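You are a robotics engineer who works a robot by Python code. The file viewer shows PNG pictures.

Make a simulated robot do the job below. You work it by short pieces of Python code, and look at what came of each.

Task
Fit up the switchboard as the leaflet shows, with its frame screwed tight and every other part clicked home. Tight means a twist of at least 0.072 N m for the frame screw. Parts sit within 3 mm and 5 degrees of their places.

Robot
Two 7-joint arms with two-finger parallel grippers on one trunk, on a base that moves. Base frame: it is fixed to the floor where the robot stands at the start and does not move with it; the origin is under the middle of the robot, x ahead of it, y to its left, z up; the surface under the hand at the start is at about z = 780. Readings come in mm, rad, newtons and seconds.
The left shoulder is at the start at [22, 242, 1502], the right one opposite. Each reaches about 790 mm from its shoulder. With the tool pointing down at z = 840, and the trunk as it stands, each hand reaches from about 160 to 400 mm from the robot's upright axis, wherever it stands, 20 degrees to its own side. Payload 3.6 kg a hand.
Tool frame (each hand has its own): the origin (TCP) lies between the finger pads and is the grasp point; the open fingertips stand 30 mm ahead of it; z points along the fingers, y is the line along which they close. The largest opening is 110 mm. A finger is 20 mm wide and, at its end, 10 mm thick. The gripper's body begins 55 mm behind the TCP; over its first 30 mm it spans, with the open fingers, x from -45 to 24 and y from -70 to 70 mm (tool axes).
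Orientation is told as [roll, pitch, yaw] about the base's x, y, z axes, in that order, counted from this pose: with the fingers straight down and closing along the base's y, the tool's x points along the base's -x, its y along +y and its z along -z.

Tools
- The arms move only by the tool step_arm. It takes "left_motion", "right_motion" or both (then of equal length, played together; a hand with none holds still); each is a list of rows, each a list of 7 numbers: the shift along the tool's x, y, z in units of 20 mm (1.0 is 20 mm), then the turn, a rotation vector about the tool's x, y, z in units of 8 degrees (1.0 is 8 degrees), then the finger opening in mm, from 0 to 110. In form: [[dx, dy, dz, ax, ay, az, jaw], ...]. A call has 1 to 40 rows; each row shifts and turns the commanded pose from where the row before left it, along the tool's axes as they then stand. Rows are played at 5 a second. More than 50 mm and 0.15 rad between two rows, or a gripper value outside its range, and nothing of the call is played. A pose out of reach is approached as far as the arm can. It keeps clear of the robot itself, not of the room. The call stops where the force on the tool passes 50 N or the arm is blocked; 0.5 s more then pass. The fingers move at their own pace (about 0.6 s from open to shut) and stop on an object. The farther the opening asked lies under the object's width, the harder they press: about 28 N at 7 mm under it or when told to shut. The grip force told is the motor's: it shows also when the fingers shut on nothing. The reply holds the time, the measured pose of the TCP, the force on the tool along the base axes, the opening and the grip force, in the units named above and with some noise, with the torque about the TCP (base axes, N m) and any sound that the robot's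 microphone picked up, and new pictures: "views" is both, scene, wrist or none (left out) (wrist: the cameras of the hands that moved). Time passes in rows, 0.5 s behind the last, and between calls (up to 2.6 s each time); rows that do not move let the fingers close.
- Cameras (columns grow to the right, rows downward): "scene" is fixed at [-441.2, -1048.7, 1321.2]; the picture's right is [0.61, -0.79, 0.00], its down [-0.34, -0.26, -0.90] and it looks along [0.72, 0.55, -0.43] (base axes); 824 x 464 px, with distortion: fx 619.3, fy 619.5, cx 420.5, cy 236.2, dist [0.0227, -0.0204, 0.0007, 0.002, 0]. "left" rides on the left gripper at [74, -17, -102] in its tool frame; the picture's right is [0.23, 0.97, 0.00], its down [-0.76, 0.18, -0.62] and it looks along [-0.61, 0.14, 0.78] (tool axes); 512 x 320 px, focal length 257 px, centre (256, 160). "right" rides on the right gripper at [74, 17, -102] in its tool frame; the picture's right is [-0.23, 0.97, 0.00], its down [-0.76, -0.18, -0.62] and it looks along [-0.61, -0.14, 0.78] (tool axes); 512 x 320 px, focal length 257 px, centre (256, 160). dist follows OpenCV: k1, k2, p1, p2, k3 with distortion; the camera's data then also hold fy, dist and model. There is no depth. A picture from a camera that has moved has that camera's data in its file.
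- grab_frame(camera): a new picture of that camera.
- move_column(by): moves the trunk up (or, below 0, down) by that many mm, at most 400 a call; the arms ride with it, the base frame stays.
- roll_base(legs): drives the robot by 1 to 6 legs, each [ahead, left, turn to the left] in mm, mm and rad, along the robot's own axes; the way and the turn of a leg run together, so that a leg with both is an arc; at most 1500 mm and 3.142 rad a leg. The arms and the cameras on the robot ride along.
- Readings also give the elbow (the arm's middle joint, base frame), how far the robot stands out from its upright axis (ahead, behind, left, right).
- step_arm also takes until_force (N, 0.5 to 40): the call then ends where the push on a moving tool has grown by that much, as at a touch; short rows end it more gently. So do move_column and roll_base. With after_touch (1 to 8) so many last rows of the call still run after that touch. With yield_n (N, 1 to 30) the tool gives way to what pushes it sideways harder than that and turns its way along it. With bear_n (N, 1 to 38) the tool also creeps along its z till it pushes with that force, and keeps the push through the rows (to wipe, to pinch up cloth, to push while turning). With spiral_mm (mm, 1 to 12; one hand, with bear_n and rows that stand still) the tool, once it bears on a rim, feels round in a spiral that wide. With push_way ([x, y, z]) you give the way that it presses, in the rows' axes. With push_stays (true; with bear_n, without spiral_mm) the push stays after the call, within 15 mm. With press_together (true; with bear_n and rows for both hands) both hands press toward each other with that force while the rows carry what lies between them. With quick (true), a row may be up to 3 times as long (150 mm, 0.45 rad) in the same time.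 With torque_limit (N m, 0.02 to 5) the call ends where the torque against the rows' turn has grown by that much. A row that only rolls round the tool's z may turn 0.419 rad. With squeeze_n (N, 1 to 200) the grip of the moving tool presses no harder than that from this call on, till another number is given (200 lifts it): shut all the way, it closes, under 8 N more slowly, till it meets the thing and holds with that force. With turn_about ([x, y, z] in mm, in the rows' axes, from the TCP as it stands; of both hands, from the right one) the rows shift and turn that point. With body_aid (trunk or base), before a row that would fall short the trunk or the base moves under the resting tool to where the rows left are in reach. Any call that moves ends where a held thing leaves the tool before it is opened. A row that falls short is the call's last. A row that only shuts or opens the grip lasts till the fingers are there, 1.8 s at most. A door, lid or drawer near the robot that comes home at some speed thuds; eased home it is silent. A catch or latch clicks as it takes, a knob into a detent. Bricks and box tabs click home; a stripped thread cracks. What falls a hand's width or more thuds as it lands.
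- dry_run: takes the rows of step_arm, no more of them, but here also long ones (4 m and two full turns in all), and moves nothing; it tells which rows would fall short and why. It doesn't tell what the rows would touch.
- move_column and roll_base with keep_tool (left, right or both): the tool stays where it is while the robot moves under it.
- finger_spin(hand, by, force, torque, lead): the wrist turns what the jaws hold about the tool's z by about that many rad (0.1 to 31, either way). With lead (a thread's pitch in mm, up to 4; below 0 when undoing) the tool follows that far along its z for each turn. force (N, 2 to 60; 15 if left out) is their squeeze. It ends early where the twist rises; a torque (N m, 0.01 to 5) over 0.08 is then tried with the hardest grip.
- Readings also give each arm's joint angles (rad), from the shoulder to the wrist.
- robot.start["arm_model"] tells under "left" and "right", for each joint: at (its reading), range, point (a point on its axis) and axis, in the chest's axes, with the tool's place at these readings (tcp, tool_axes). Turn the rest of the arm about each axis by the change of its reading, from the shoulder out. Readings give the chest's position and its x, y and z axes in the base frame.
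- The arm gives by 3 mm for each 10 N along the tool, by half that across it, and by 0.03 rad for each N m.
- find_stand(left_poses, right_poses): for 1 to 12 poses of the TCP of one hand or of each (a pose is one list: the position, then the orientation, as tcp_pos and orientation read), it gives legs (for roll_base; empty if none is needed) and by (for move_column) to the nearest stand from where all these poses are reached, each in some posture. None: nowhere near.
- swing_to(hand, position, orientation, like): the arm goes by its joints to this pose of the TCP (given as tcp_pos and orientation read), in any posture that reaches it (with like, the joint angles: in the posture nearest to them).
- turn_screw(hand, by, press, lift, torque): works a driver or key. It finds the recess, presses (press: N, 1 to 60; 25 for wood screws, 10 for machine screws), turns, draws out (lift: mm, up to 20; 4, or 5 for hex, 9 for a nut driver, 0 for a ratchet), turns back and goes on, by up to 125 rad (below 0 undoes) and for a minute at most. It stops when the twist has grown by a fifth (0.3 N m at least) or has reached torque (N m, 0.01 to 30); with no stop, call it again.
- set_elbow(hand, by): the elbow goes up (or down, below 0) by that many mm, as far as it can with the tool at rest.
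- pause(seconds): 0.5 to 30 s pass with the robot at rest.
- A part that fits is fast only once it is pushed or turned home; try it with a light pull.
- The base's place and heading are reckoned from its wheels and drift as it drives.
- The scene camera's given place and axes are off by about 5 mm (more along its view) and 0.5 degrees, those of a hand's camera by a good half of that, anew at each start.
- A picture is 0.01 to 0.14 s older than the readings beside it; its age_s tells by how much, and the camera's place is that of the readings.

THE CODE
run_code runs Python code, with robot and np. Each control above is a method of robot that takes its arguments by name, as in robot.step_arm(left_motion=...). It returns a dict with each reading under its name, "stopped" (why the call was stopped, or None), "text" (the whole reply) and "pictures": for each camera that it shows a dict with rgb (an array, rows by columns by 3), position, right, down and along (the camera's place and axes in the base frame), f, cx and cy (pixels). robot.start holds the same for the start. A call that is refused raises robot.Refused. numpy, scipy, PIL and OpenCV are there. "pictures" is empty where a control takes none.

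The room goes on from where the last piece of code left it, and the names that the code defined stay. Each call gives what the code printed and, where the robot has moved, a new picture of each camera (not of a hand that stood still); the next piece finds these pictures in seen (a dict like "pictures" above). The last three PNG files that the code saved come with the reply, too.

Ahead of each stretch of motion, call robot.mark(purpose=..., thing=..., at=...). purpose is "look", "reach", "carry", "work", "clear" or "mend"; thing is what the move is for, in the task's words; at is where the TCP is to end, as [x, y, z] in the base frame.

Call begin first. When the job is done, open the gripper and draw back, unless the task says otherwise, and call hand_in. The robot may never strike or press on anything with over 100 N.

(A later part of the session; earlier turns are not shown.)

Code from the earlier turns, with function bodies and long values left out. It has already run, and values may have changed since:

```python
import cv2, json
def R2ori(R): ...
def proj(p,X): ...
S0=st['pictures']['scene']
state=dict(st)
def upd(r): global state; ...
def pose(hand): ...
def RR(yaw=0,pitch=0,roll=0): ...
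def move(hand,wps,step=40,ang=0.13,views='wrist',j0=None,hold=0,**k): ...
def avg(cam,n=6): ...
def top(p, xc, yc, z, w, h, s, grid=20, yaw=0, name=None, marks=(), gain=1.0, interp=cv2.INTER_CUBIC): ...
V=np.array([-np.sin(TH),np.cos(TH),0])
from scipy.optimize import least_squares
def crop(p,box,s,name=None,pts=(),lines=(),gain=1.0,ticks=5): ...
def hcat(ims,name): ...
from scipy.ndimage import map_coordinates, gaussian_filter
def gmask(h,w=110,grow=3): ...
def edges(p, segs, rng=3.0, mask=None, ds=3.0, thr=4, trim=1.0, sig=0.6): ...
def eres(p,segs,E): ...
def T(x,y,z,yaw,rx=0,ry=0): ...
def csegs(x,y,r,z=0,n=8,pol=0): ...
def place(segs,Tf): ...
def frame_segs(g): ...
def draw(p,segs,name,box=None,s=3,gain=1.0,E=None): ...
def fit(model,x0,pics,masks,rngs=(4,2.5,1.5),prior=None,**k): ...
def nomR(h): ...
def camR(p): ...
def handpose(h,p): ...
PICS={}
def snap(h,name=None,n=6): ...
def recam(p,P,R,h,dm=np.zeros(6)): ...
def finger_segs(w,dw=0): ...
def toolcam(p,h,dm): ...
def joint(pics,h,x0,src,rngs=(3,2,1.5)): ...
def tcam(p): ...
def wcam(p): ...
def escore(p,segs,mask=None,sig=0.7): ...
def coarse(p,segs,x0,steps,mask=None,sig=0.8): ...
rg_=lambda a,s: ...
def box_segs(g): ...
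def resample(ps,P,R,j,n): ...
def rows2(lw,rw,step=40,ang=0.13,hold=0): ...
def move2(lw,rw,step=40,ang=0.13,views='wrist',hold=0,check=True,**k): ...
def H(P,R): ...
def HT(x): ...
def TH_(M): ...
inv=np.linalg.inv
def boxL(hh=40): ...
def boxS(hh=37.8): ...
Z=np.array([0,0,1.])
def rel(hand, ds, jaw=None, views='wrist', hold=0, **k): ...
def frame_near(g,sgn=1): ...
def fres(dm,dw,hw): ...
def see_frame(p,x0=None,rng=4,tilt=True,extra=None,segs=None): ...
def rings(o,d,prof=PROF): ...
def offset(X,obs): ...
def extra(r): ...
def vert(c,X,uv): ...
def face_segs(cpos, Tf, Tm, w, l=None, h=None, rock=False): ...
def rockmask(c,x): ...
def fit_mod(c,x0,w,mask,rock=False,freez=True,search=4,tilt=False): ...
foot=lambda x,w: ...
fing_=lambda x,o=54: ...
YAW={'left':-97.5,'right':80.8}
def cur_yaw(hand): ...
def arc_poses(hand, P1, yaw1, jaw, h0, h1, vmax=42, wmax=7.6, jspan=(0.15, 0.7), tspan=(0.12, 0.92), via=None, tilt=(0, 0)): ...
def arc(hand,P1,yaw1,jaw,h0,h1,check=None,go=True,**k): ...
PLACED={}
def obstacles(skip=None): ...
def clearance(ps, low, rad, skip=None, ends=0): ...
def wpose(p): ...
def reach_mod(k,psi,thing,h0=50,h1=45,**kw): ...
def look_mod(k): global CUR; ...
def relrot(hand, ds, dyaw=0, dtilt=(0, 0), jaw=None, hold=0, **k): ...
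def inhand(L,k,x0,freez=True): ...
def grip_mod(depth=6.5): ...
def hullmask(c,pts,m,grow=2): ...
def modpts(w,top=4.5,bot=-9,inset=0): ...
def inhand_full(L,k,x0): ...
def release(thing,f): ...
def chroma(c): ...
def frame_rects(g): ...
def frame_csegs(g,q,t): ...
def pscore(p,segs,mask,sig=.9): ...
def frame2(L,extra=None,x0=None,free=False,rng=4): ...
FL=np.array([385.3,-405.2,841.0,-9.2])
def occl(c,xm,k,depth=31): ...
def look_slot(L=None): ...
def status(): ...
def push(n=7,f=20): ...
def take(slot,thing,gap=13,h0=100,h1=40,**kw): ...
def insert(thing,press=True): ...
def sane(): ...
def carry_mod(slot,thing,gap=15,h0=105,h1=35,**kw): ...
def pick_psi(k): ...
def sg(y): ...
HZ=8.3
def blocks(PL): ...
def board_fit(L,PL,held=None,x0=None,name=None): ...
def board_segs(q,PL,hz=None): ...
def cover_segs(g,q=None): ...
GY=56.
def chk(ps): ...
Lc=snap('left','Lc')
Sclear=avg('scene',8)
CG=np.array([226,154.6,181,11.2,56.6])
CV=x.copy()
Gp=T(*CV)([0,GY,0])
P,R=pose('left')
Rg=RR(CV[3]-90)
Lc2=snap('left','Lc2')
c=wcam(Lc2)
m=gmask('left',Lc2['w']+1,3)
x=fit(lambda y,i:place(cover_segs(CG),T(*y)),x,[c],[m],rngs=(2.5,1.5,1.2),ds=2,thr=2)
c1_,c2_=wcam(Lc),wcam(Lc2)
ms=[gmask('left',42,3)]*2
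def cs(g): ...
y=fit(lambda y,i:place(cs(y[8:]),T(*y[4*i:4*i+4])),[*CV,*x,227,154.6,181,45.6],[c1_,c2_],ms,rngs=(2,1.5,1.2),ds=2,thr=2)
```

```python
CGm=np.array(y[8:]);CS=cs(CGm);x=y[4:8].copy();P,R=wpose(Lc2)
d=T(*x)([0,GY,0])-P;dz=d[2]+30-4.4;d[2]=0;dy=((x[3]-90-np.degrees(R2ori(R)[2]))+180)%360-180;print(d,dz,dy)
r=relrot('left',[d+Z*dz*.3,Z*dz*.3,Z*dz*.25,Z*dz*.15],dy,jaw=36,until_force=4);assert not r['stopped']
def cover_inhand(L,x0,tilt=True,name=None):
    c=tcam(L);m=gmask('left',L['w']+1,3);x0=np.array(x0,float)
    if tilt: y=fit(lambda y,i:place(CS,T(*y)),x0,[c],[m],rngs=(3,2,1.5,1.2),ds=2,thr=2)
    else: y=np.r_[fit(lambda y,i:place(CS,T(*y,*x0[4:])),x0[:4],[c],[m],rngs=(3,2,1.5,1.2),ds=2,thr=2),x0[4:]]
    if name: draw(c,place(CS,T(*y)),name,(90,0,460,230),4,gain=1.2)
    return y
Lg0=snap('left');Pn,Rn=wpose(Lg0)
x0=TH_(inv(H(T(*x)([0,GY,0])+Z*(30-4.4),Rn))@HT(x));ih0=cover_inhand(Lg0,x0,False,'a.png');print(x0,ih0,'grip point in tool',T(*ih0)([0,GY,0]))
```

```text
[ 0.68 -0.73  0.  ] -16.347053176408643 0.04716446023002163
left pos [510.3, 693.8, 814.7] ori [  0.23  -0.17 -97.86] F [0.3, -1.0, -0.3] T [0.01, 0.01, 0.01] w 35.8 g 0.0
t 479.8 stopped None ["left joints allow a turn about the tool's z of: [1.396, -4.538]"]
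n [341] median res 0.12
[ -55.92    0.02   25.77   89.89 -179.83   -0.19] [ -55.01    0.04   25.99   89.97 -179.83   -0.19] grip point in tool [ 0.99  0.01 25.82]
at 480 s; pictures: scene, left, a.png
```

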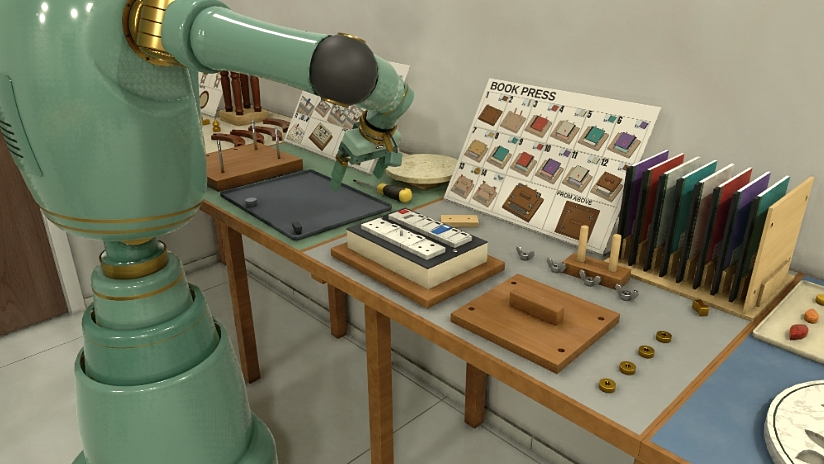

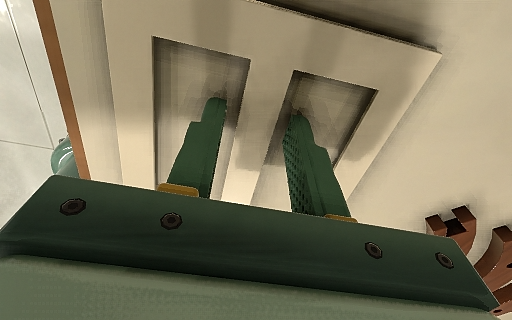

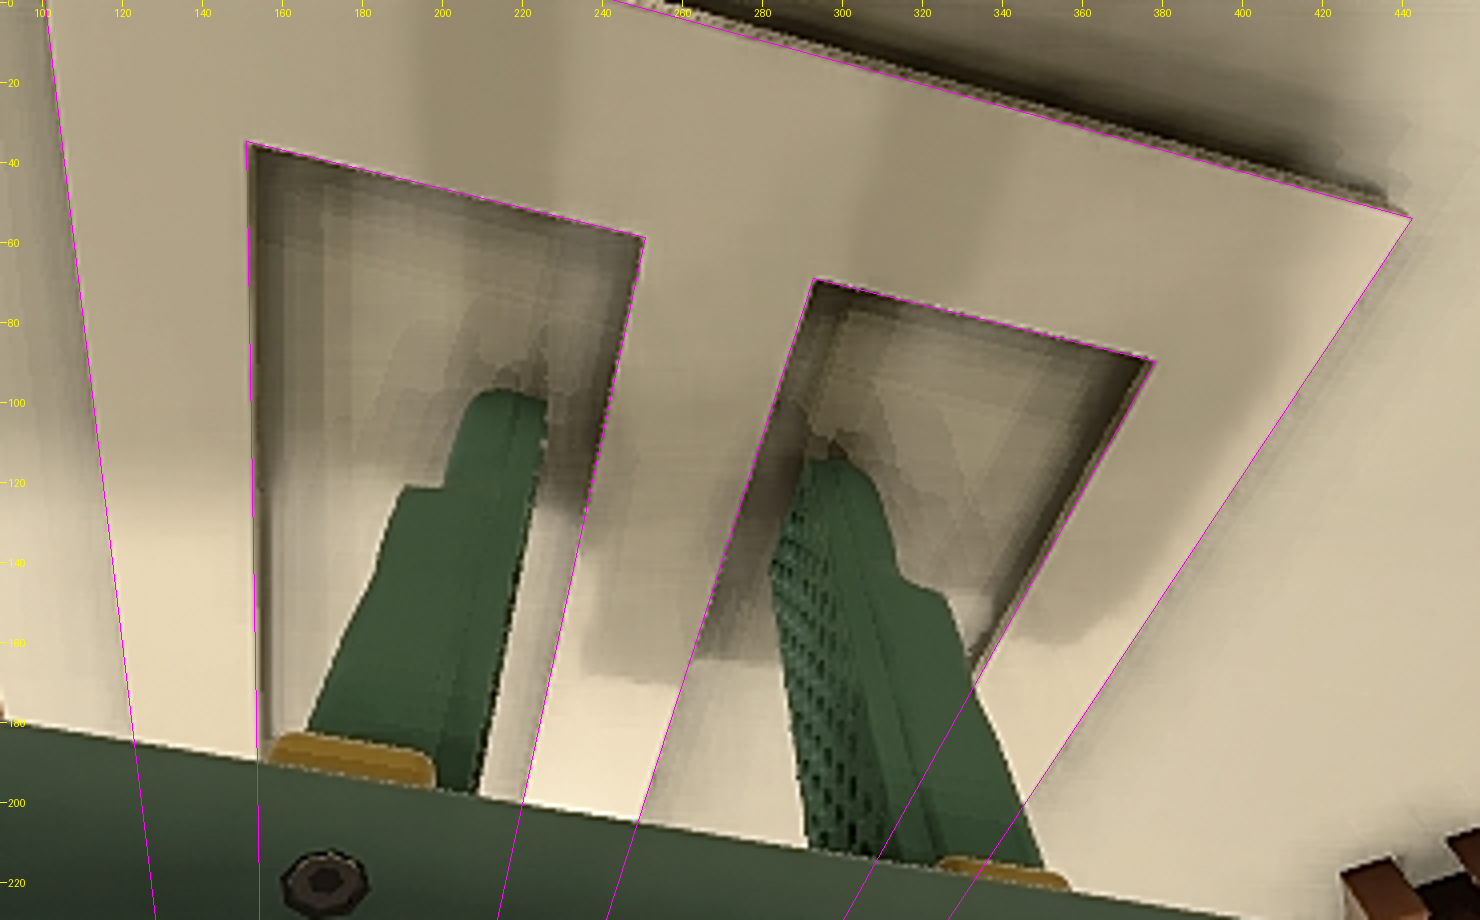

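```python
r=rel('left',[Z*0],jaw=0,squeeze_n=200,views='none');assert 18<r['left_grip_width']<23
Lg1=snap('left');ih1=cover_inhand(Lg1,ih0,True);print(ih1,T(*ih1)([0,GY,0]))
robot.mark(purpose='carry',thing='cover plate',at=[float(v) for v in T(*FL)([0,GY,39])])
r=rel('left',[Z*3,Z*6,Z*6],hold=2,views='none');print(r['text'])
Lg2=snap('left');ih2=cover_inhand(Lg2,ih1,True,'a.png');print(ih2,T(*ih2)([0,GY,0]))
```

```text
left pos [510.6, 693.9, 814.2] ori [  0.23  -0.17 -97.4 ] F [1.0, -0.4, 0.3] T [-0.11, 0.05, -0.03] w 20.8 g 27.8
t 480.4 stopped None ["left joints allow a turn about the tool's z of: [1.396, -4.538]"]
n [312] median res 0.11
[ -55.21   -0.55   25.29   90.48 -179.89   -0.31] [ 0.79 -0.08 25.18]
left pos [509.8, 693.7, 828.1] ori [  0.23  -0.06 -97.4 ] F [0.2, 0.8, -1.2] T [0.06, -0.01, -0.06] w 20.8 g 27.8
t 481.7 stopped None ["left joints allow a turn about the tool's z of: [1.396, -4.538]"]
time_s: 481.7
left_tcp_pos: [509.8, 693.7, 828.1]
left_orientation: [0.004, -0.001, -1.7]
left_ft_force: [0.2, 0.8, -1.2]
left_mean force: [-0.23, 0.21, -0.84]
left_wrist_torque: [0.06, -0.01, -0.06]
left_grip_width: 20.8
left_grip_force: 27.8
left_joint angles: [0.915, 1.581, -1.475, 1.347, 2.047, -1.056, -1.548]
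left_elbow: [283.5, 634.2, 1192.9]
right_tcp_pos: [431.8, -230.5, 915.3]
right_orientation: [0.003, -0.522, 1.413]
right_ft_force: [0.3, -0.3, 0.0]
right_mean force: [-0.29, -0.04, 0.13]
right_wrist_torque: [0.01, 0.0, 0.0]
right_grip_width: 99.9
right_grip_force: 0.0
right_joint angles: [1.353, 1.333, -1.618, 2.054, 2.079, -1.117, -0.728]
right_elbow: [175.3, -449.8, 1173.4]
left joints allow a turn about the tool's z of: [1.396, -4.538]
trunk travel left (down, up): [-324.0, 439.0]
robot x, y, heading: [103.7, 101.3, -0.166]
stands out: [442.0, 302.0, 749.0, 604.0]
chest position: [152.7, 97.0, 1210.1]
chest axes: [[0.9777, -0.1669, -0.1274], [0.1683, 0.9857, -0.0001], [0.1256, -0.0213, 0.9919]]
n [305] median res 0.17
[ -55.29   -0.7    25.33   90.48 -179.89   -0.15] [ 0.71 -0.23 25.23]
at 482 s; pictures: scene, left, a.png
```

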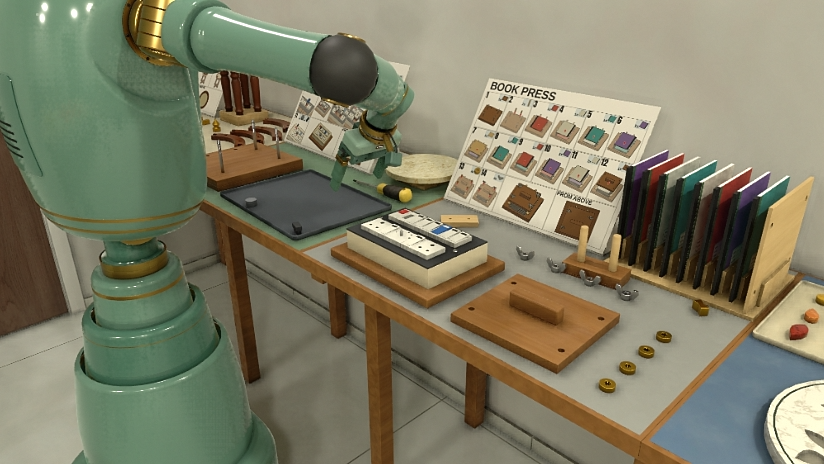

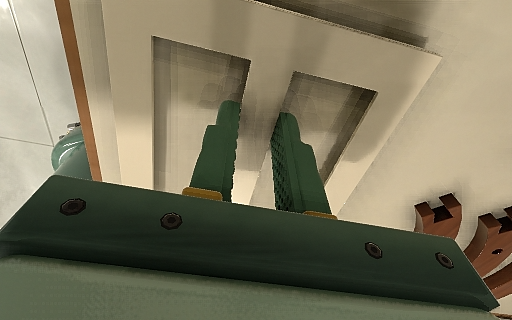

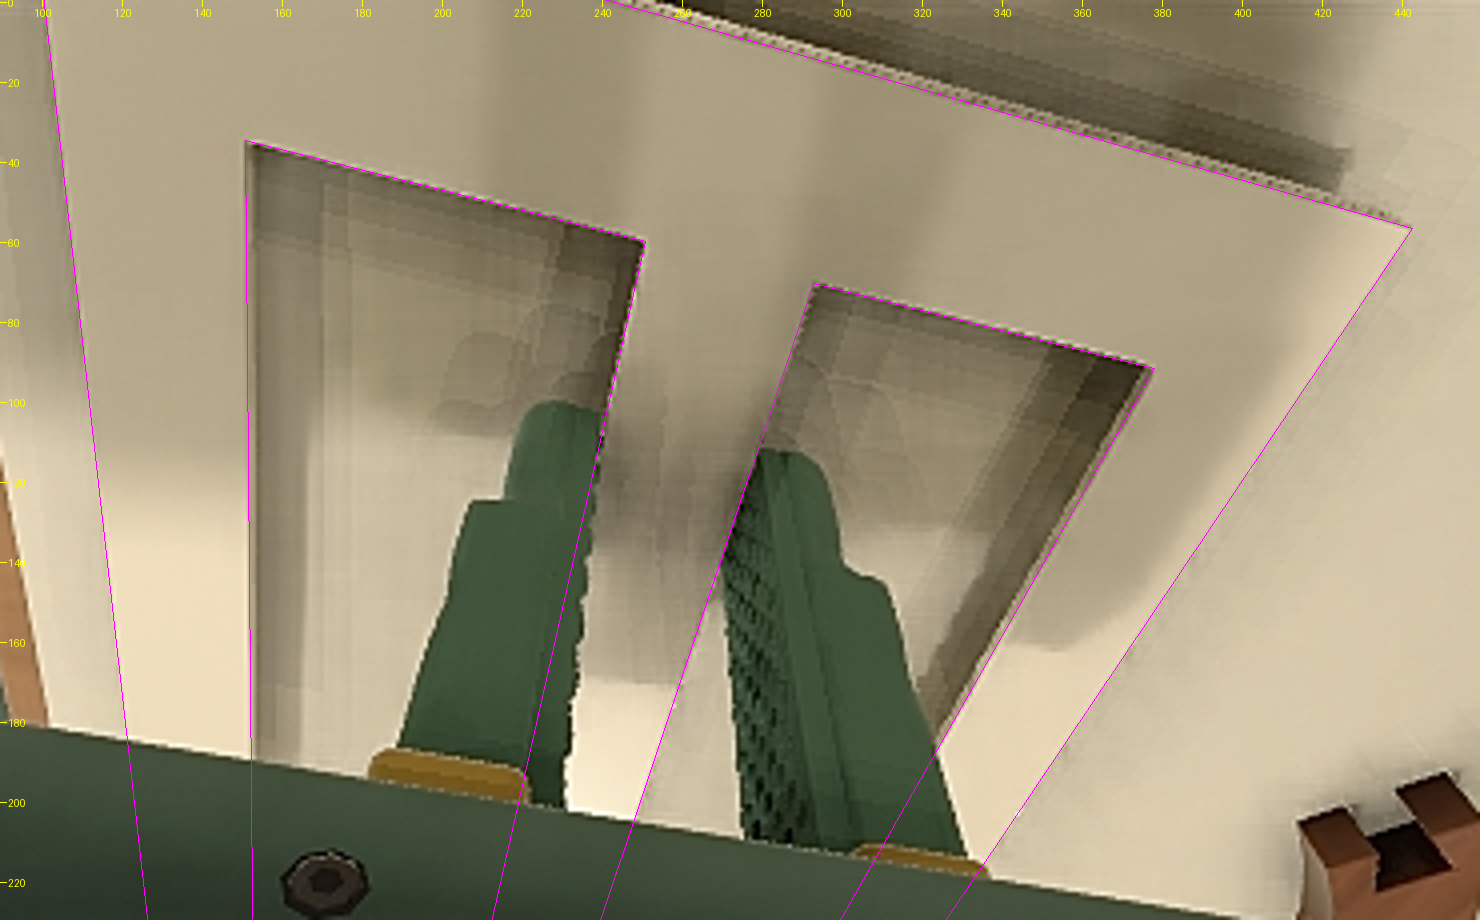

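```python
P,R=pose('left')
r=rel('left',[Z*14,Z*30-V*3,Z*36-V*14,Z*30-V*26,Z*16-V*26,Z*6-V*12],hold=1,views='none')
Lg3=snap('left');ih3=cover_inhand(Lg3,ih2,True);print(ih3)
assert abs(ih3[5]-ih2[5])<.6 and abs(ih3[4]-ih2[4])<.6 and pose('left')[0][2]>954
bx,by,hd=r['robot x, y, heading'];dd=np.array([45.4-bx,-333.2-by,0]);hm=(hd-.176)/2
ah=np.array([np.cos(hm),np.sin(hm),0]);le=np.array([-np.sin(hm),np.cos(hm),0]);leg=[float(dd@ah),float(dd@le),float(-.176-hd)];print(leg)
r=upd(robot.roll_base(legs=[leg]));print(r['text'])
Lg4=snap('left');ih4=cover_inhand(Lg4,ih3,True,'a.png');print(ih4)
```

```text
left pos [499.6, 614.5, 959.5] ori [  0.11  -0.06 -97.4 ] F [0.7, -0.5, -1.5] T [0.09, -0.03, -0.02] w 20.8 g 27.3
t 483.5 stopped None ["left joints allow a turn about the tool's z of: [1.92, -4.189]"]
n [312] median res 0.13
[ -55.04   -0.43   25.1    90.36 -179.84   -0.3 ]
[16.488230572869824, -438.0836429867884, -0.009999999999999981]
time_s: 486.5
left_tcp_pos: [447.2, 178.1, 959.4]
left_orientation: [0.002, -0.004, -1.707]
left_ft_force: [0.2, 0.4, -1.3]
left_wrist_torque: [0.01, 0.02, 0.0]
left_grip_width: 20.8
left_grip_force: 28.1
left_joint angles: [1.058, 1.826, -1.272, 1.852, 2.047, -1.442, -1.079]
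left_elbow: [173.7, 207.8, 1248.7]
right_tcp_pos: [371.4, -665.8, 915.8]
right_orientation: [0.002, -0.523, 1.403]
right_ft_force: [-0.3, 0.1, -0.3]
right_wrist_torque: [0.03, 0.01, 0.01]
right_grip_width: 99.9
right_grip_force: 0.0
right_joint angles: [1.347, 1.33, -1.62, 2.051, 2.075, -1.112, -0.731]
right_elbow: [113.0, -886.5, 1174.3]
trunk travel left (down, up): [-325.0, 438.0]
robot x, y, heading: [50.4, -328.4, -0.179]
stands out: [442.0, 302.0, 670.0, 603.0]
chest position: [94.3, -335.7, 1211.8]
chest axes: [[0.9764, -0.1755, -0.1261], [0.1769, 0.9842, -0.0006], [0.1242, -0.0217, 0.992]]
n [307] median res 0.12
[ -55.33   -0.52   25.06   90.44 -180.04   -0.24]
at 487 s; pictures: scene, right, left, a.png
```

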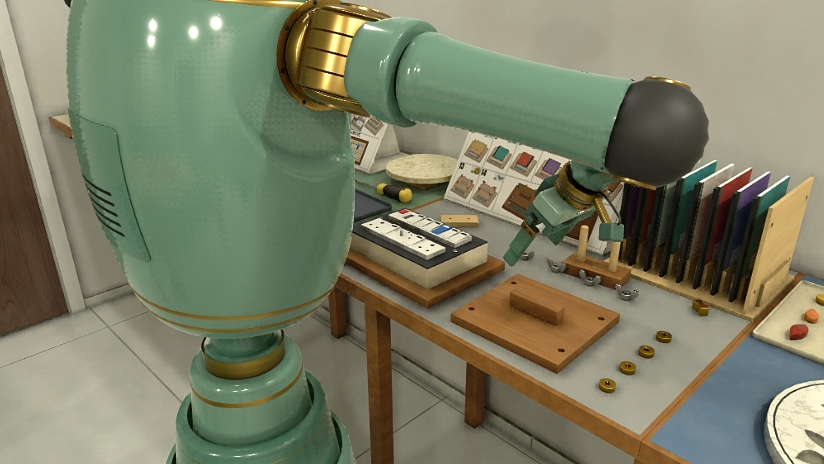

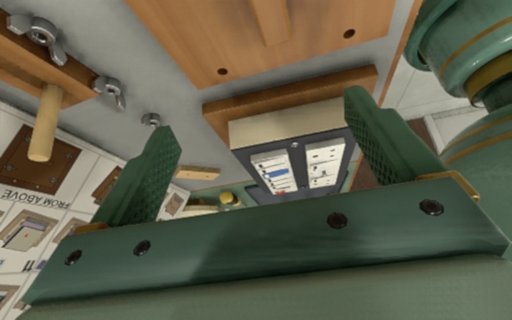

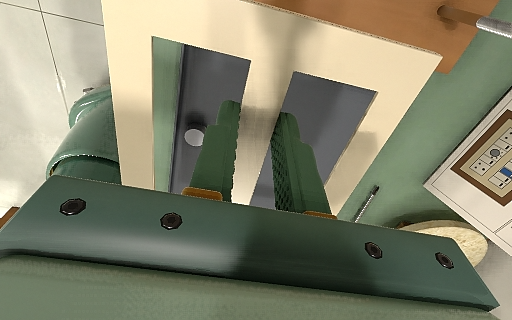

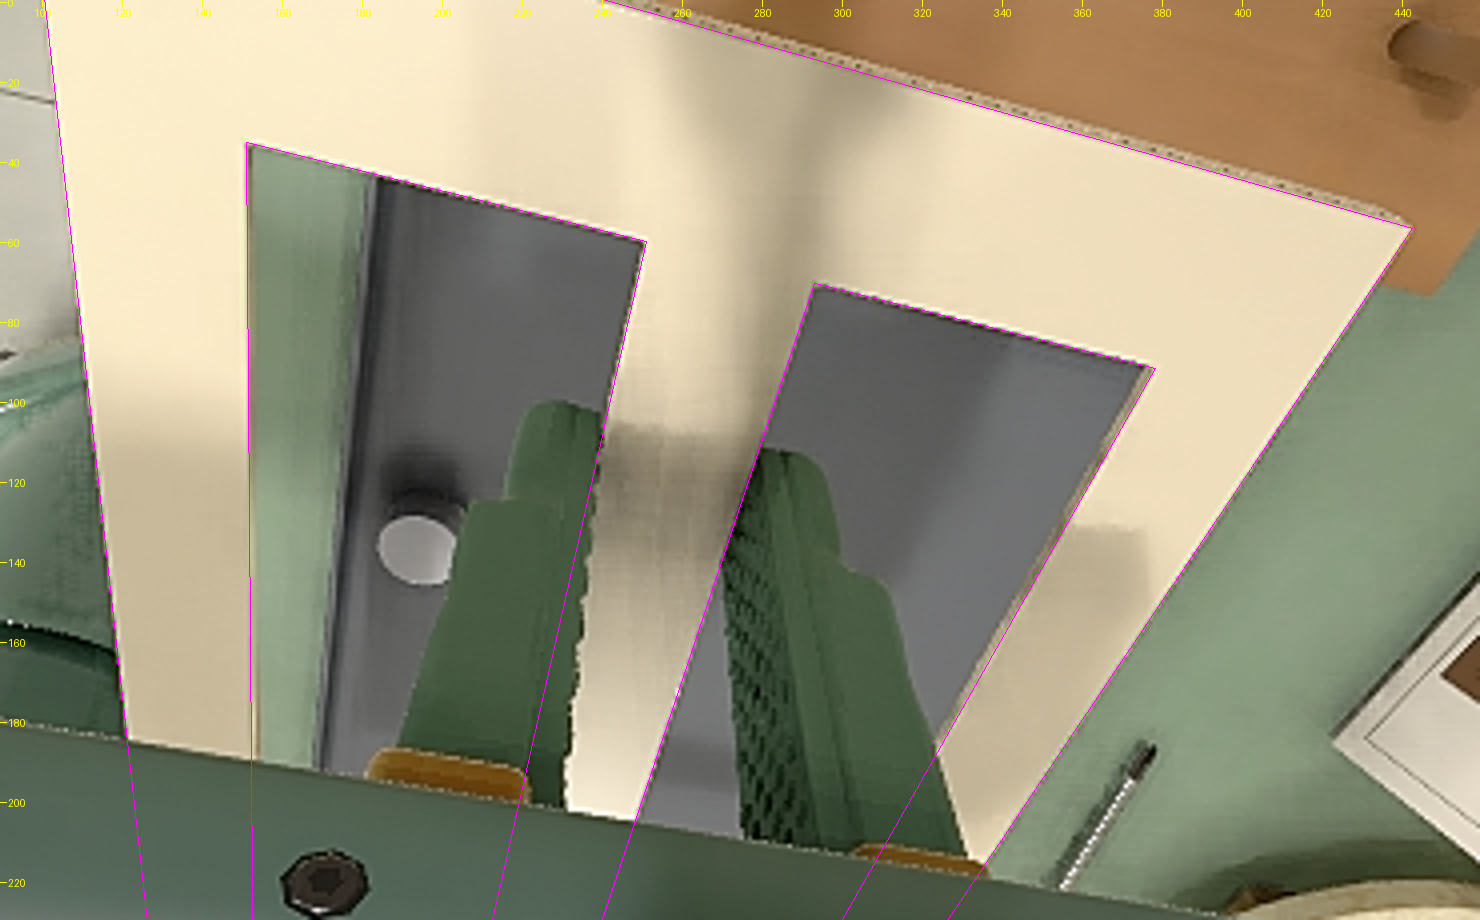

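```python
Rn_=snap('right','Rback')
def box_segs(q):
    a,b=149.5/2,221.6/2
    s=[((-a,-b,-3),(a,-b,-3)),((-a,-b,-3),(-a,-b,-38)),((a,-b,-3),(a,-b,-38)),((-a,-b,0),(-a,b,0)),((a,-b,0),(a,b,0))]
    for xc in(-33.9,33.9):
        x0,x1=xc-22.3,xc+22.3
        s+=[((x0,-89.75,0),(x1,-89.75,0)),((x0,-89.75,8.3),(x0,89.75,8.3)),((x1,-89.75,8.3),(x1,89.75,8.3)),((x0,89.75,8.3),(x1,89.75,8.3))]
    return s
res=[]
for nm in('Rboard','Rback'):
    c=wcam(PICS[nm]);m=gmask('right',101,2);sg=box_segs(None)
    x=coarse(c,sg,FL,[rg_(14,2),rg_(14,2),rg_(4,2),rg_(2,1)],m)
    x=fit(lambda y,i:place(sg,T(*y)),x,[c],[m],rngs=(2,1.5,1.2),ds=3,thr=3);print(nm,x);res.append(x)
    draw(c,place(sg,T(*x)),'a.png' if nm=='Rboard' else 'b.png',(200,80,380,215),6)
print(res[1]-res[0])
```

```text
n [472] median res 0.26
Rboard [ 384.57 -406.35  842.05   -8.76]
n [471] median res 0.39
Rback [ 390.8  -402.31  840.48   -8.55]
[ 6.24  4.04 -1.58  0.21]
at 487 s; pictures: a.png, b.png
```

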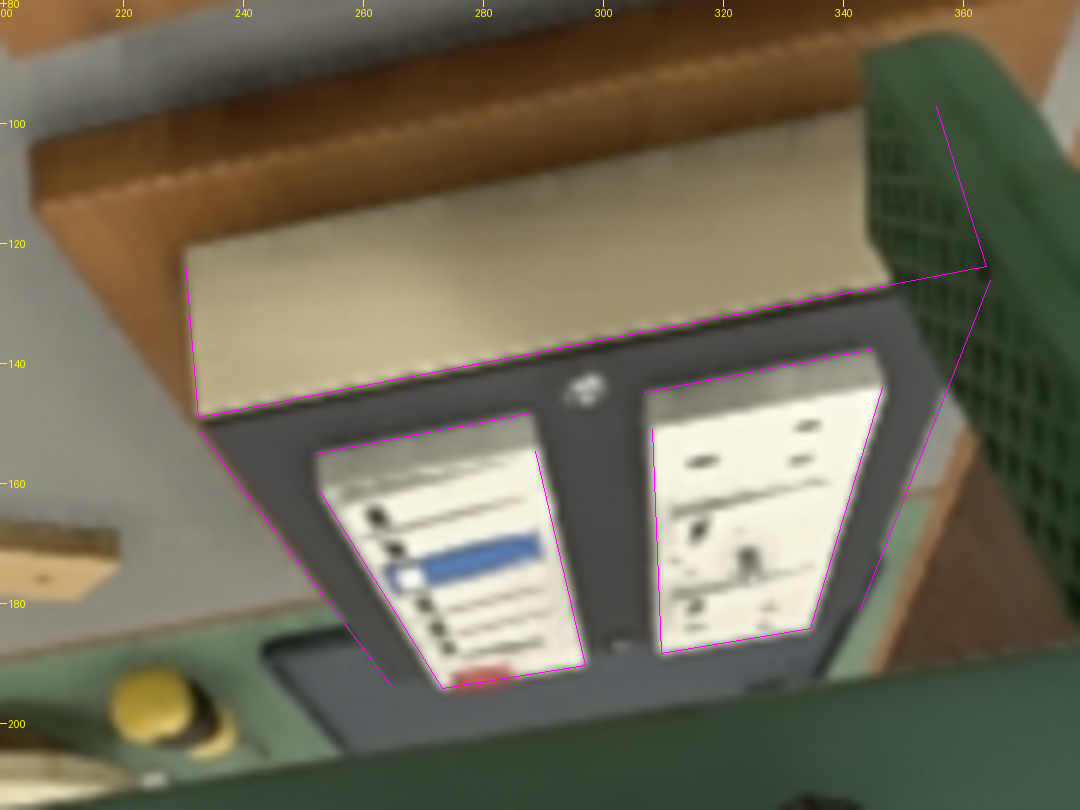

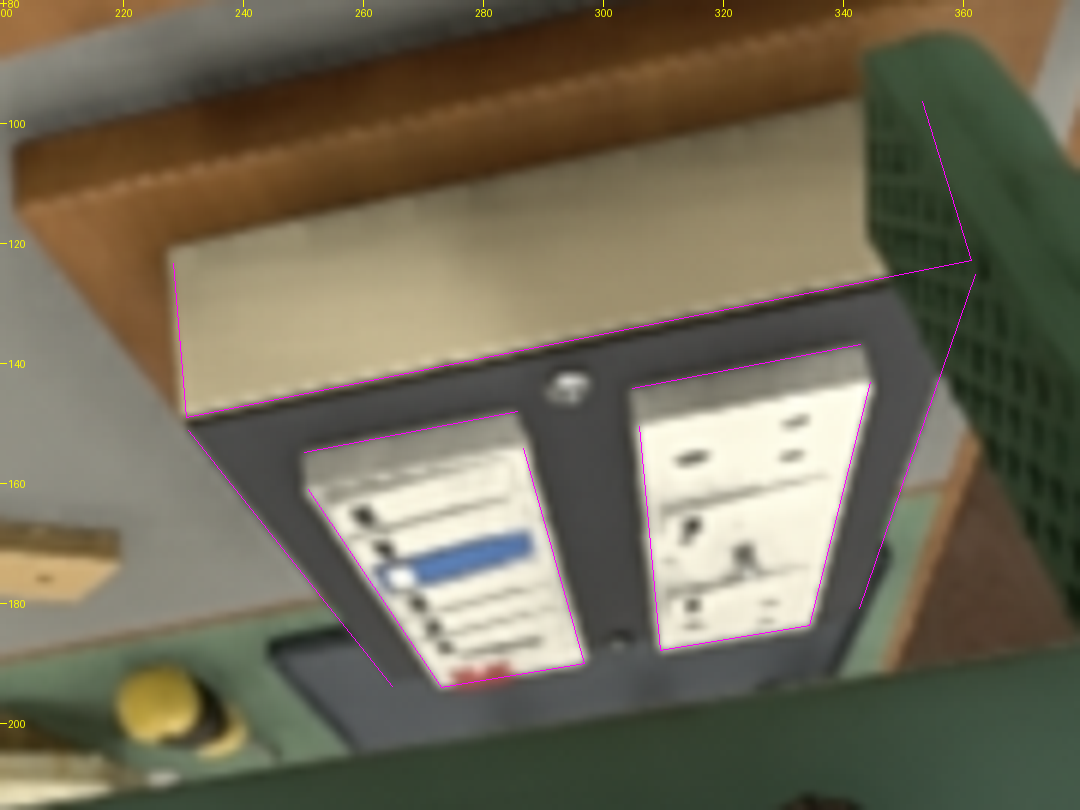

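```python
FL0=np.array(FL,float);FL=np.array([391.2,-402.0,841.0,-9.0]);XF=np.array([np.cos(np.radians(FL[3])),np.sin(np.radians(FL[3])),0]);YF=np.cross(Z,XF)
IH=(ih2+ih3+ih4)/3;print(IH)
Ht=HT([FL[0],FL[1],FL[2]+30,FL[3]])@inv(HT(IH));G=Ht[:3,3];o=np.degrees(R2ori(Ht[:3,:3]));print(G,o)
robot.mark(purpose='carry',thing='cover plate',at=[float(v) for v in G-Z*17])
YAW['left']=np.degrees(state['left_orientation'][2])
def chk(ps): print([np.round(p[0]).tolist() for p in ps])
arc('left',G,o[2],0,2,50,check=chk,via=[(480,-130,950)],vmax=38)
Lh=snap('left','Lh');Rh=snap('right','Rh');Sh=avg('scene',6)
crop(wcam(Lh),(90,0,460,230),4,'a.png',ticks=20)
hcat([crop(Rh,(200,100,380,215),4,ticks=20),crop(Sh,(335,185,505,300),4,ticks=20)],'b.png')
```

```text
[ -55.22   -0.55   25.17   90.43 -179.92   -0.23]
[ 399.88 -347.43  896.09] [  0.23  -0.08 -98.57]
[[448.0, 166.0, 960.0], [449.0, 144.0, 959.0], [450.0, 109.0, 958.0], [450.0, 71.0, 957.0], [449.0, 34.0, 956.0], [448.0, -3.0, 954.0], [446.0, -40.0, 953.0], [443.0, -78.0, 951.0], [440.0, -115.0, 949.0], [436.0, -152.0, 947.0], [431.0, -189.0, 944.0], [426.0, -225.0, 941.0], [420.0, -262.0, 937.0], [412.0, -298.0, 931.0], [405.0, -331.0, 922.0], [400.0, -346.0, 908.0], [400.0, -347.0, 896.0]]
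left pos [398.4, -347.5, 895.4] ori [  0.17  -0.11 -98.66] F [0.2, 0.0, -2.0] T [0.05, 0.02, -0.03] w 20.8 g 28.1
t 490.6 stopped None ["left joints allow a turn about the tool's z of: [4.014, -2.269]"]
elbow [433.7, -61.7, 1071.3] q [1.201, 0.386, -1.487, 2.037, 1.803, -2.061, 0.757]
at 491 s; pictures: scene, left, a.png, b.png
```

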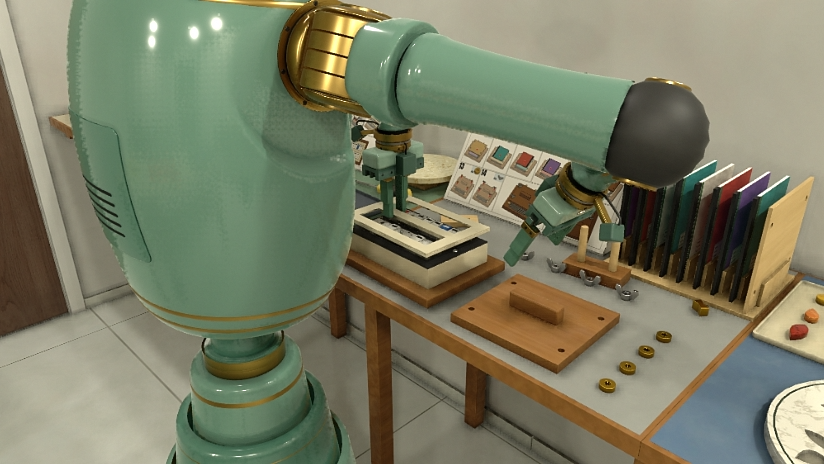

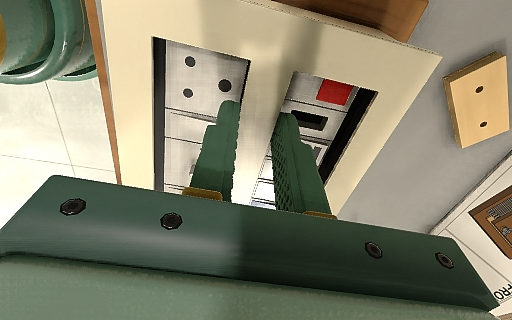

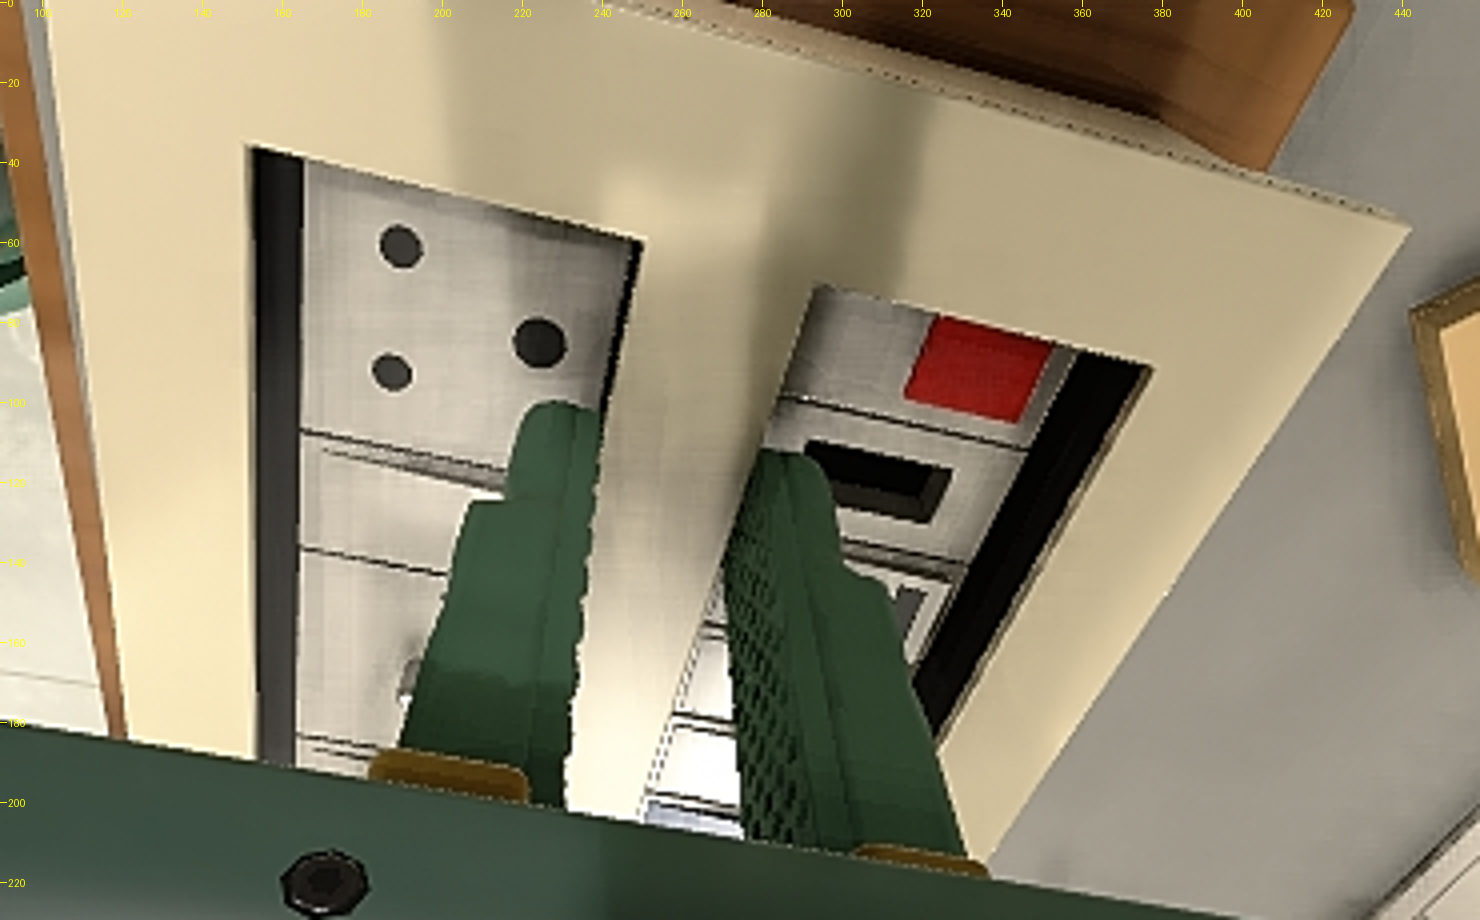

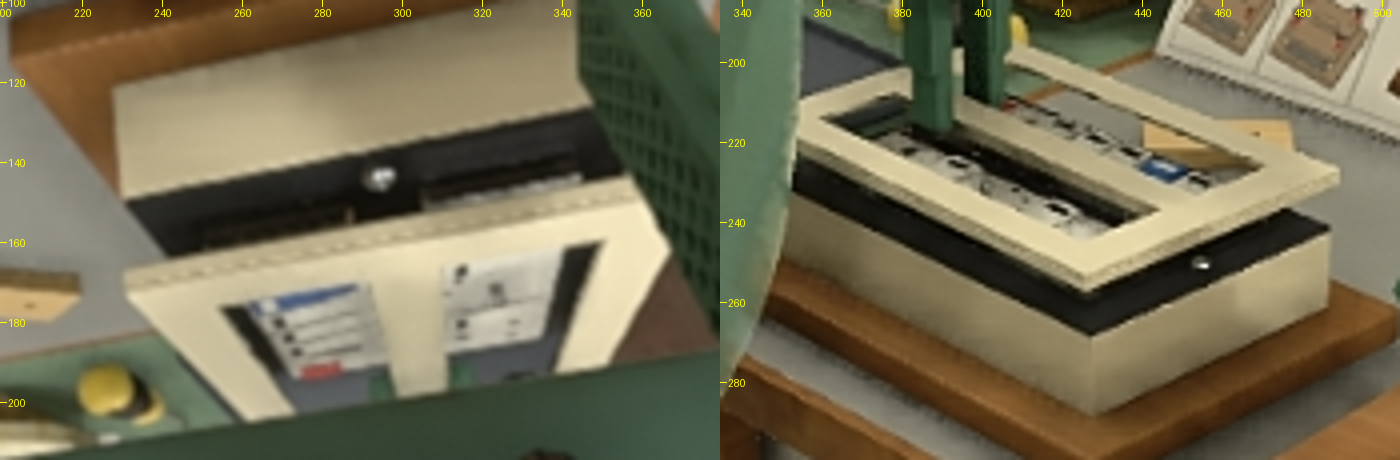

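```python
FLn=FL.copy();FL=FL0.copy()
ref={}
for nm,rm,held in (('b2',['S1','S5','reg'],'S5'),('b2in',['S1','reg'],None),('b1in',['S1','S5','reg','sockB'],None),('b3',['reg'],'reg')):
    L=PICS[nm];P,R=wpose(L);xm=TH_(H(P,R)@HT([-.8,0,24.5,89.8,180,0]))
    ref[nm]=board_fit(L,{a:b for a,b in PLACED.items() if a not in rm},(xm,held) if held else None);print(nm,ref[nm])
FL=FLn
ims=[]
for nm in('b2','b2in'):
    x=ref[nm];o=T(*x)([0,45,HZ]);ims.append(top(wcam(PICS[nm]),o[0],o[1],o[2],110,130,6.5,grid=10,yaw=x[3]))
hcat(ims,'a.png')
```

```text
n [125, 156] median res 0.28
b2 [ 385.18 -406.61  841.01   -9.05]
n [140, 163] median res 0.28
b2in [ 384.73 -406.11  841.15   -8.92]
n [173, 114] median res 0.16
b1in [ 384.59 -405.38  840.89   -9.14]
n [98, 146] median res 0.25
b3 [ 384.05 -406.16  841.47   -9.26]
at 491 s; pictures: a.png
```

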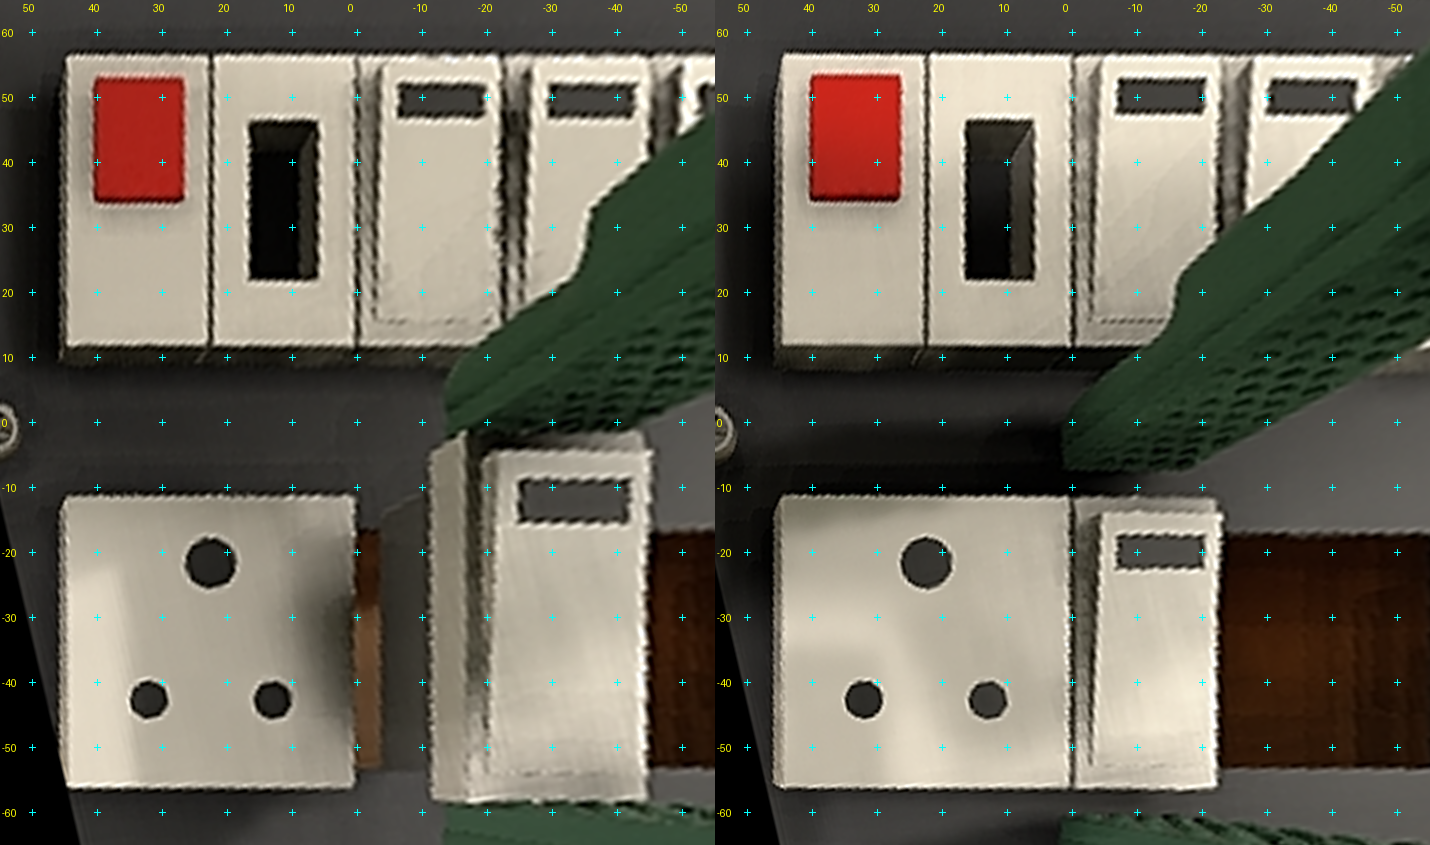

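```python
def marks(g,hz=HZ):
    xs,dy,rs,xb,rb,yc,hx,hl,hy,hw=g
    s=csegs(xs,yc+dy,rs,hz,12)+csegs(xs,yc-dy,rs,hz,12)+csegs(xb,yc,rb,hz,12)
    p=[(hx-hl/2,hy-hw/2,hz),(hx+hl/2,hy-hw/2,hz),(hx+hl/2,hy+hw/2,hz),(hx-hl/2,hy+hw/2,hz)]
    return s+[(p[i],p[(i+1)%4],0) for i in range(4)]
g0=[-42.6,9.55,2.75,-21.6,3.85,67.5,34.1,24.8,56.25,10.8];nms=['b2','b2in','b1in']
MG=fit(lambda y,i:place(marks(y),T(*ref[nms[i]])),g0,[wcam(PICS[n]) for n in nms],[gmask('left',PICS[n]['w']+2,3) for n in nms],rngs=(1.5,1.2),ds=1.5,trim=.3);print(MG)
def ridge(p,A,B,mask,rng=2.5,ds=2.5):
    # dark seam between two modules
    img=gaussian_filter(p['rgb'].astype(float).mean(2),.6);out=[];o=np.arange(-rng,rng+.01,.125);n=int(np.linalg.norm(B-A)/ds)
    ab=proj(p,[A,B]);t=ab[1]-ab[0];t/=np.linalg.norm(t);nn=np.array([-t[1],t[0]])
    for s in (np.arange(n)+.5)/n:
        q=proj(p,A+s*(B-A))[0]
        if not(4<q[0]<507 and 4<q[1]<315) or mask[int(q[1]),int(q[0])]: continue
        pr=np.mean([map_coordinates(img,[q[1]+o*nn[1]+k*t[1],q[0]+o*nn[0]+k*t[0]],order=3,prefilter=False) for k in(-1,0,1)],0);k=pr.argmin()
        if 2<k<len(o)-3 and min(pr[0],pr[-1])-pr[k]>8: out.append((s,*(q+nn*o[k])))
    return np.array(out).reshape(-1,3)
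SEAMS=[((13,67.5),(55,67.5)),((-55,22.5),(-30,22.5)),((-55,45),(-45,45))]
def board_fine(L,x0,mask,name=None,extra=(),box=(130,10,400,215),s=5):
    c=wcam(L);sg=marks(MG)+[((-56.2,-89,HZ),(-56.2,89,HZ)),((56.2,45,HZ),(56.2,89,HZ)),((-11.6,45,HZ),(-11.6,89,HZ))]+list(extra)
    x=coarse(c,marks(MG),x0,[rg_(4,.5),rg_(4,.5),[0],[0]],mask)
    for rg in(2,1.5,1.2):
        E=edges(c,place(sg,T(*x)),rg,mask,ds=1.5,trim=.3,thr=4);Rg=[ridge(c,T(*x)([*a,HZ]),T(*x)([*b,HZ]),mask) for a,b in SEAMS[:2]]
        def f(y):
            o=[eres(c,place(sg,T(*y)),E)]
            for (a,b),q in zip(SEAMS,Rg):
                if len(q): ab=proj(c,[T(*y)([*a,HZ]),T(*y)([*b,HZ])]);t=ab[1]-ab[0];t/=np.linalg.norm(t);o.append((q[:,1:]-ab[0])@[-t[1],t[0]])
            return np.concatenate(o)
        so=least_squares(f,x,loss='cauchy',f_scale=.4);x=so.x
    print('edges',len(E),[len(q) for q in Rg],'res',np.median(np.abs(so.fun)).round(2))
    if name: draw(c,place(sg+[((*a,HZ),(*b,HZ)) for a,b in SEAMS[:2]],T(*x)),name,box,s,gain=1.2)
    return x
def cover_mask(L,ih,shrink=1.5):
    c=tcam(L);m=np.ones((320,512),np.uint8);Lw,ww=CGm[2:]
    for xc in(-33.9,33.9):
        w=np.zeros((320,512),np.uint8);w2=w.copy()
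        for im,z in((w,0),(w2,-3)):
            pts=T(*ih)(np.array([(xc+sx*(ww/2-shrink/2),yy,z) for sx in(-1,1) for yy in(Lw/2-shrink/2,-40)]))
            cv2.fillConvexPoly(im,cv2.convexHull(np.round(proj(c,pts)).astype(np.int32)),1)
        m[(w&w2)>0]=0
    return (m>0)|gmask('left',L['w']+1,2)
def cover_state(L,name='a.png',extra=()):
    P,R=wpose(L);ih=cover_inhand(L,IH,True);xb=board_fine(L,FL,cover_mask(L,IH),name,extra)
    out=[]
    for q in(ih,IH):
        M=inv(HT(xb))@H(P,R)@HT(q);xm=TH_(M);out.append(xm)
        print('cover on board',xm,'| +end',T(*xm)([0,90.5,0])-[0,90.5,0],'-end',T(*xm)([0,-90.5,0])-[0,-90.5,0])
    print('in hand',ih,'board',xb);return out,xb
st,xb=cover_state(Lh)
```

```text
n [80, 80, 54] median res 0.1
[-42.71   9.54   2.86 -21.66   3.88  67.47  34.2   24.64  56.22  10.72]
n [307] median res 0.16
edges 183 [15, 6] res 0.15
cover on board [-1.04  0.83 28.27 -0.59 -0.06  0.12] | +end [-0.1   0.82 28.18] -end [-1.98  0.83 28.36]
cover on board [-1.08  0.94 28.37 -0.62 -0.1   0.08] | +end [-0.11  0.94 28.21] -end [-2.06  0.95 28.52]
in hand [ -55.34   -0.51   25.26   90.4  -179.88   -0.26] board [ 390.42 -403.17  842.03   -8.57]
at 491 s; pictures: a.png
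```

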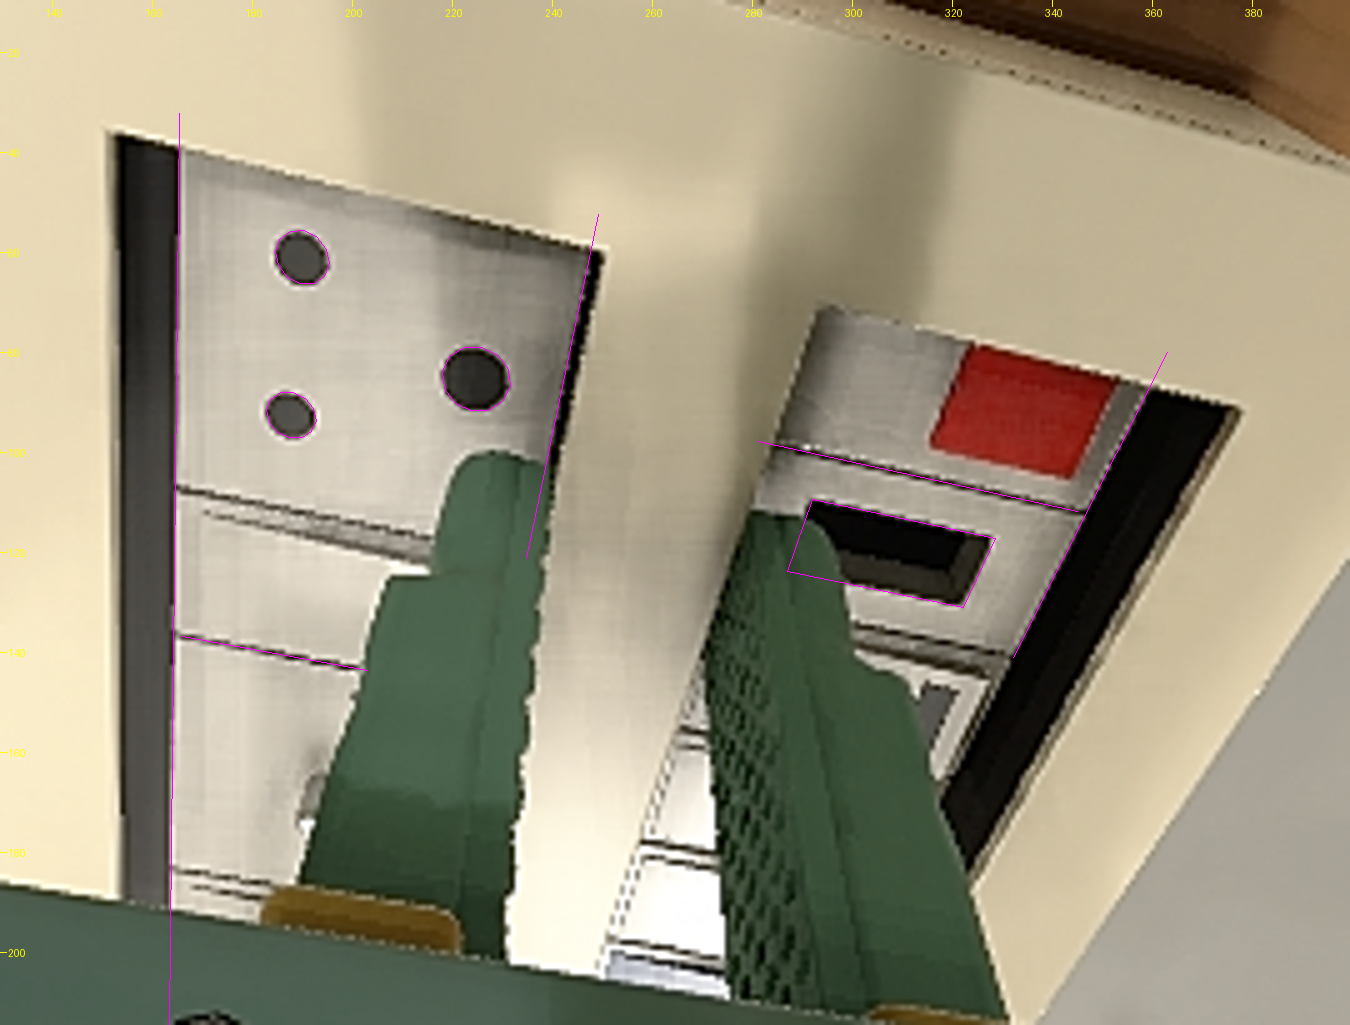

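```python
FL=np.array([390.6,-403.0,841.8,-8.6]);XF=np.array([np.cos(np.radians(FL[3])),np.sin(np.radians(FL[3])),0]);YF=np.cross(Z,XF)
def cover_corr(st):
    xm=np.mean(st,0);g=T(*xm)([0,55.2,0]);return -g[0]*XF-(g[1]-55.2)*YF,-xm[3],g[2]
d,dy,h=cover_corr(st);print(d,dy,h);dz=14.6-h
r=relrot('left',[d+Z*dz*.2,Z*dz*.3,Z*dz*.3,Z*dz*.2],dy,until_force=3,hold=1)
Lh2=snap('left','Lh2');Rh=snap('right','Rh2');Sh=avg('scene',6);st,xb=cover_state(Lh2)
hcat([crop(Rh,(215,115,375,205),5,ticks=20),crop(Sh,(345,195,495,285),5,ticks=20)],'b.png')
```

```text
[ 0.34 -0.94  0.  ] 0.6059453361051979 28.245768325830074
left pos [399.8, -347.1, 880.8] ori [  0.11   0.   -98.2 ] F [0.1, 1.1, -0.9] T [0.06, 0.0, -0.01] w 20.8 g 28.5
t 491.7 stopped None ["left joints allow a turn about the tool's z of: [4.014, -2.269]"]
n [312] median res 0.13
edges 166 [14, 6] res 0.13
cover on board [ 0.46  0.23 14.16 -0.09  0.01  0.44] | +end [ 0.6   0.23 14.18] -end [ 0.32  0.23 14.15]
cover on board [ 0.23  0.33 14.2  -0.14  0.    0.21] | +end [ 0.45  0.33 14.21] -end [ 0.    0.33 14.2 ]
in hand [ -55.33   -0.32   25.2    90.37 -179.92   -0.46] board [ 391.22 -402.02  841.5    -8.37]
at 492 s; pictures: scene, left, a.png, b.png
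```

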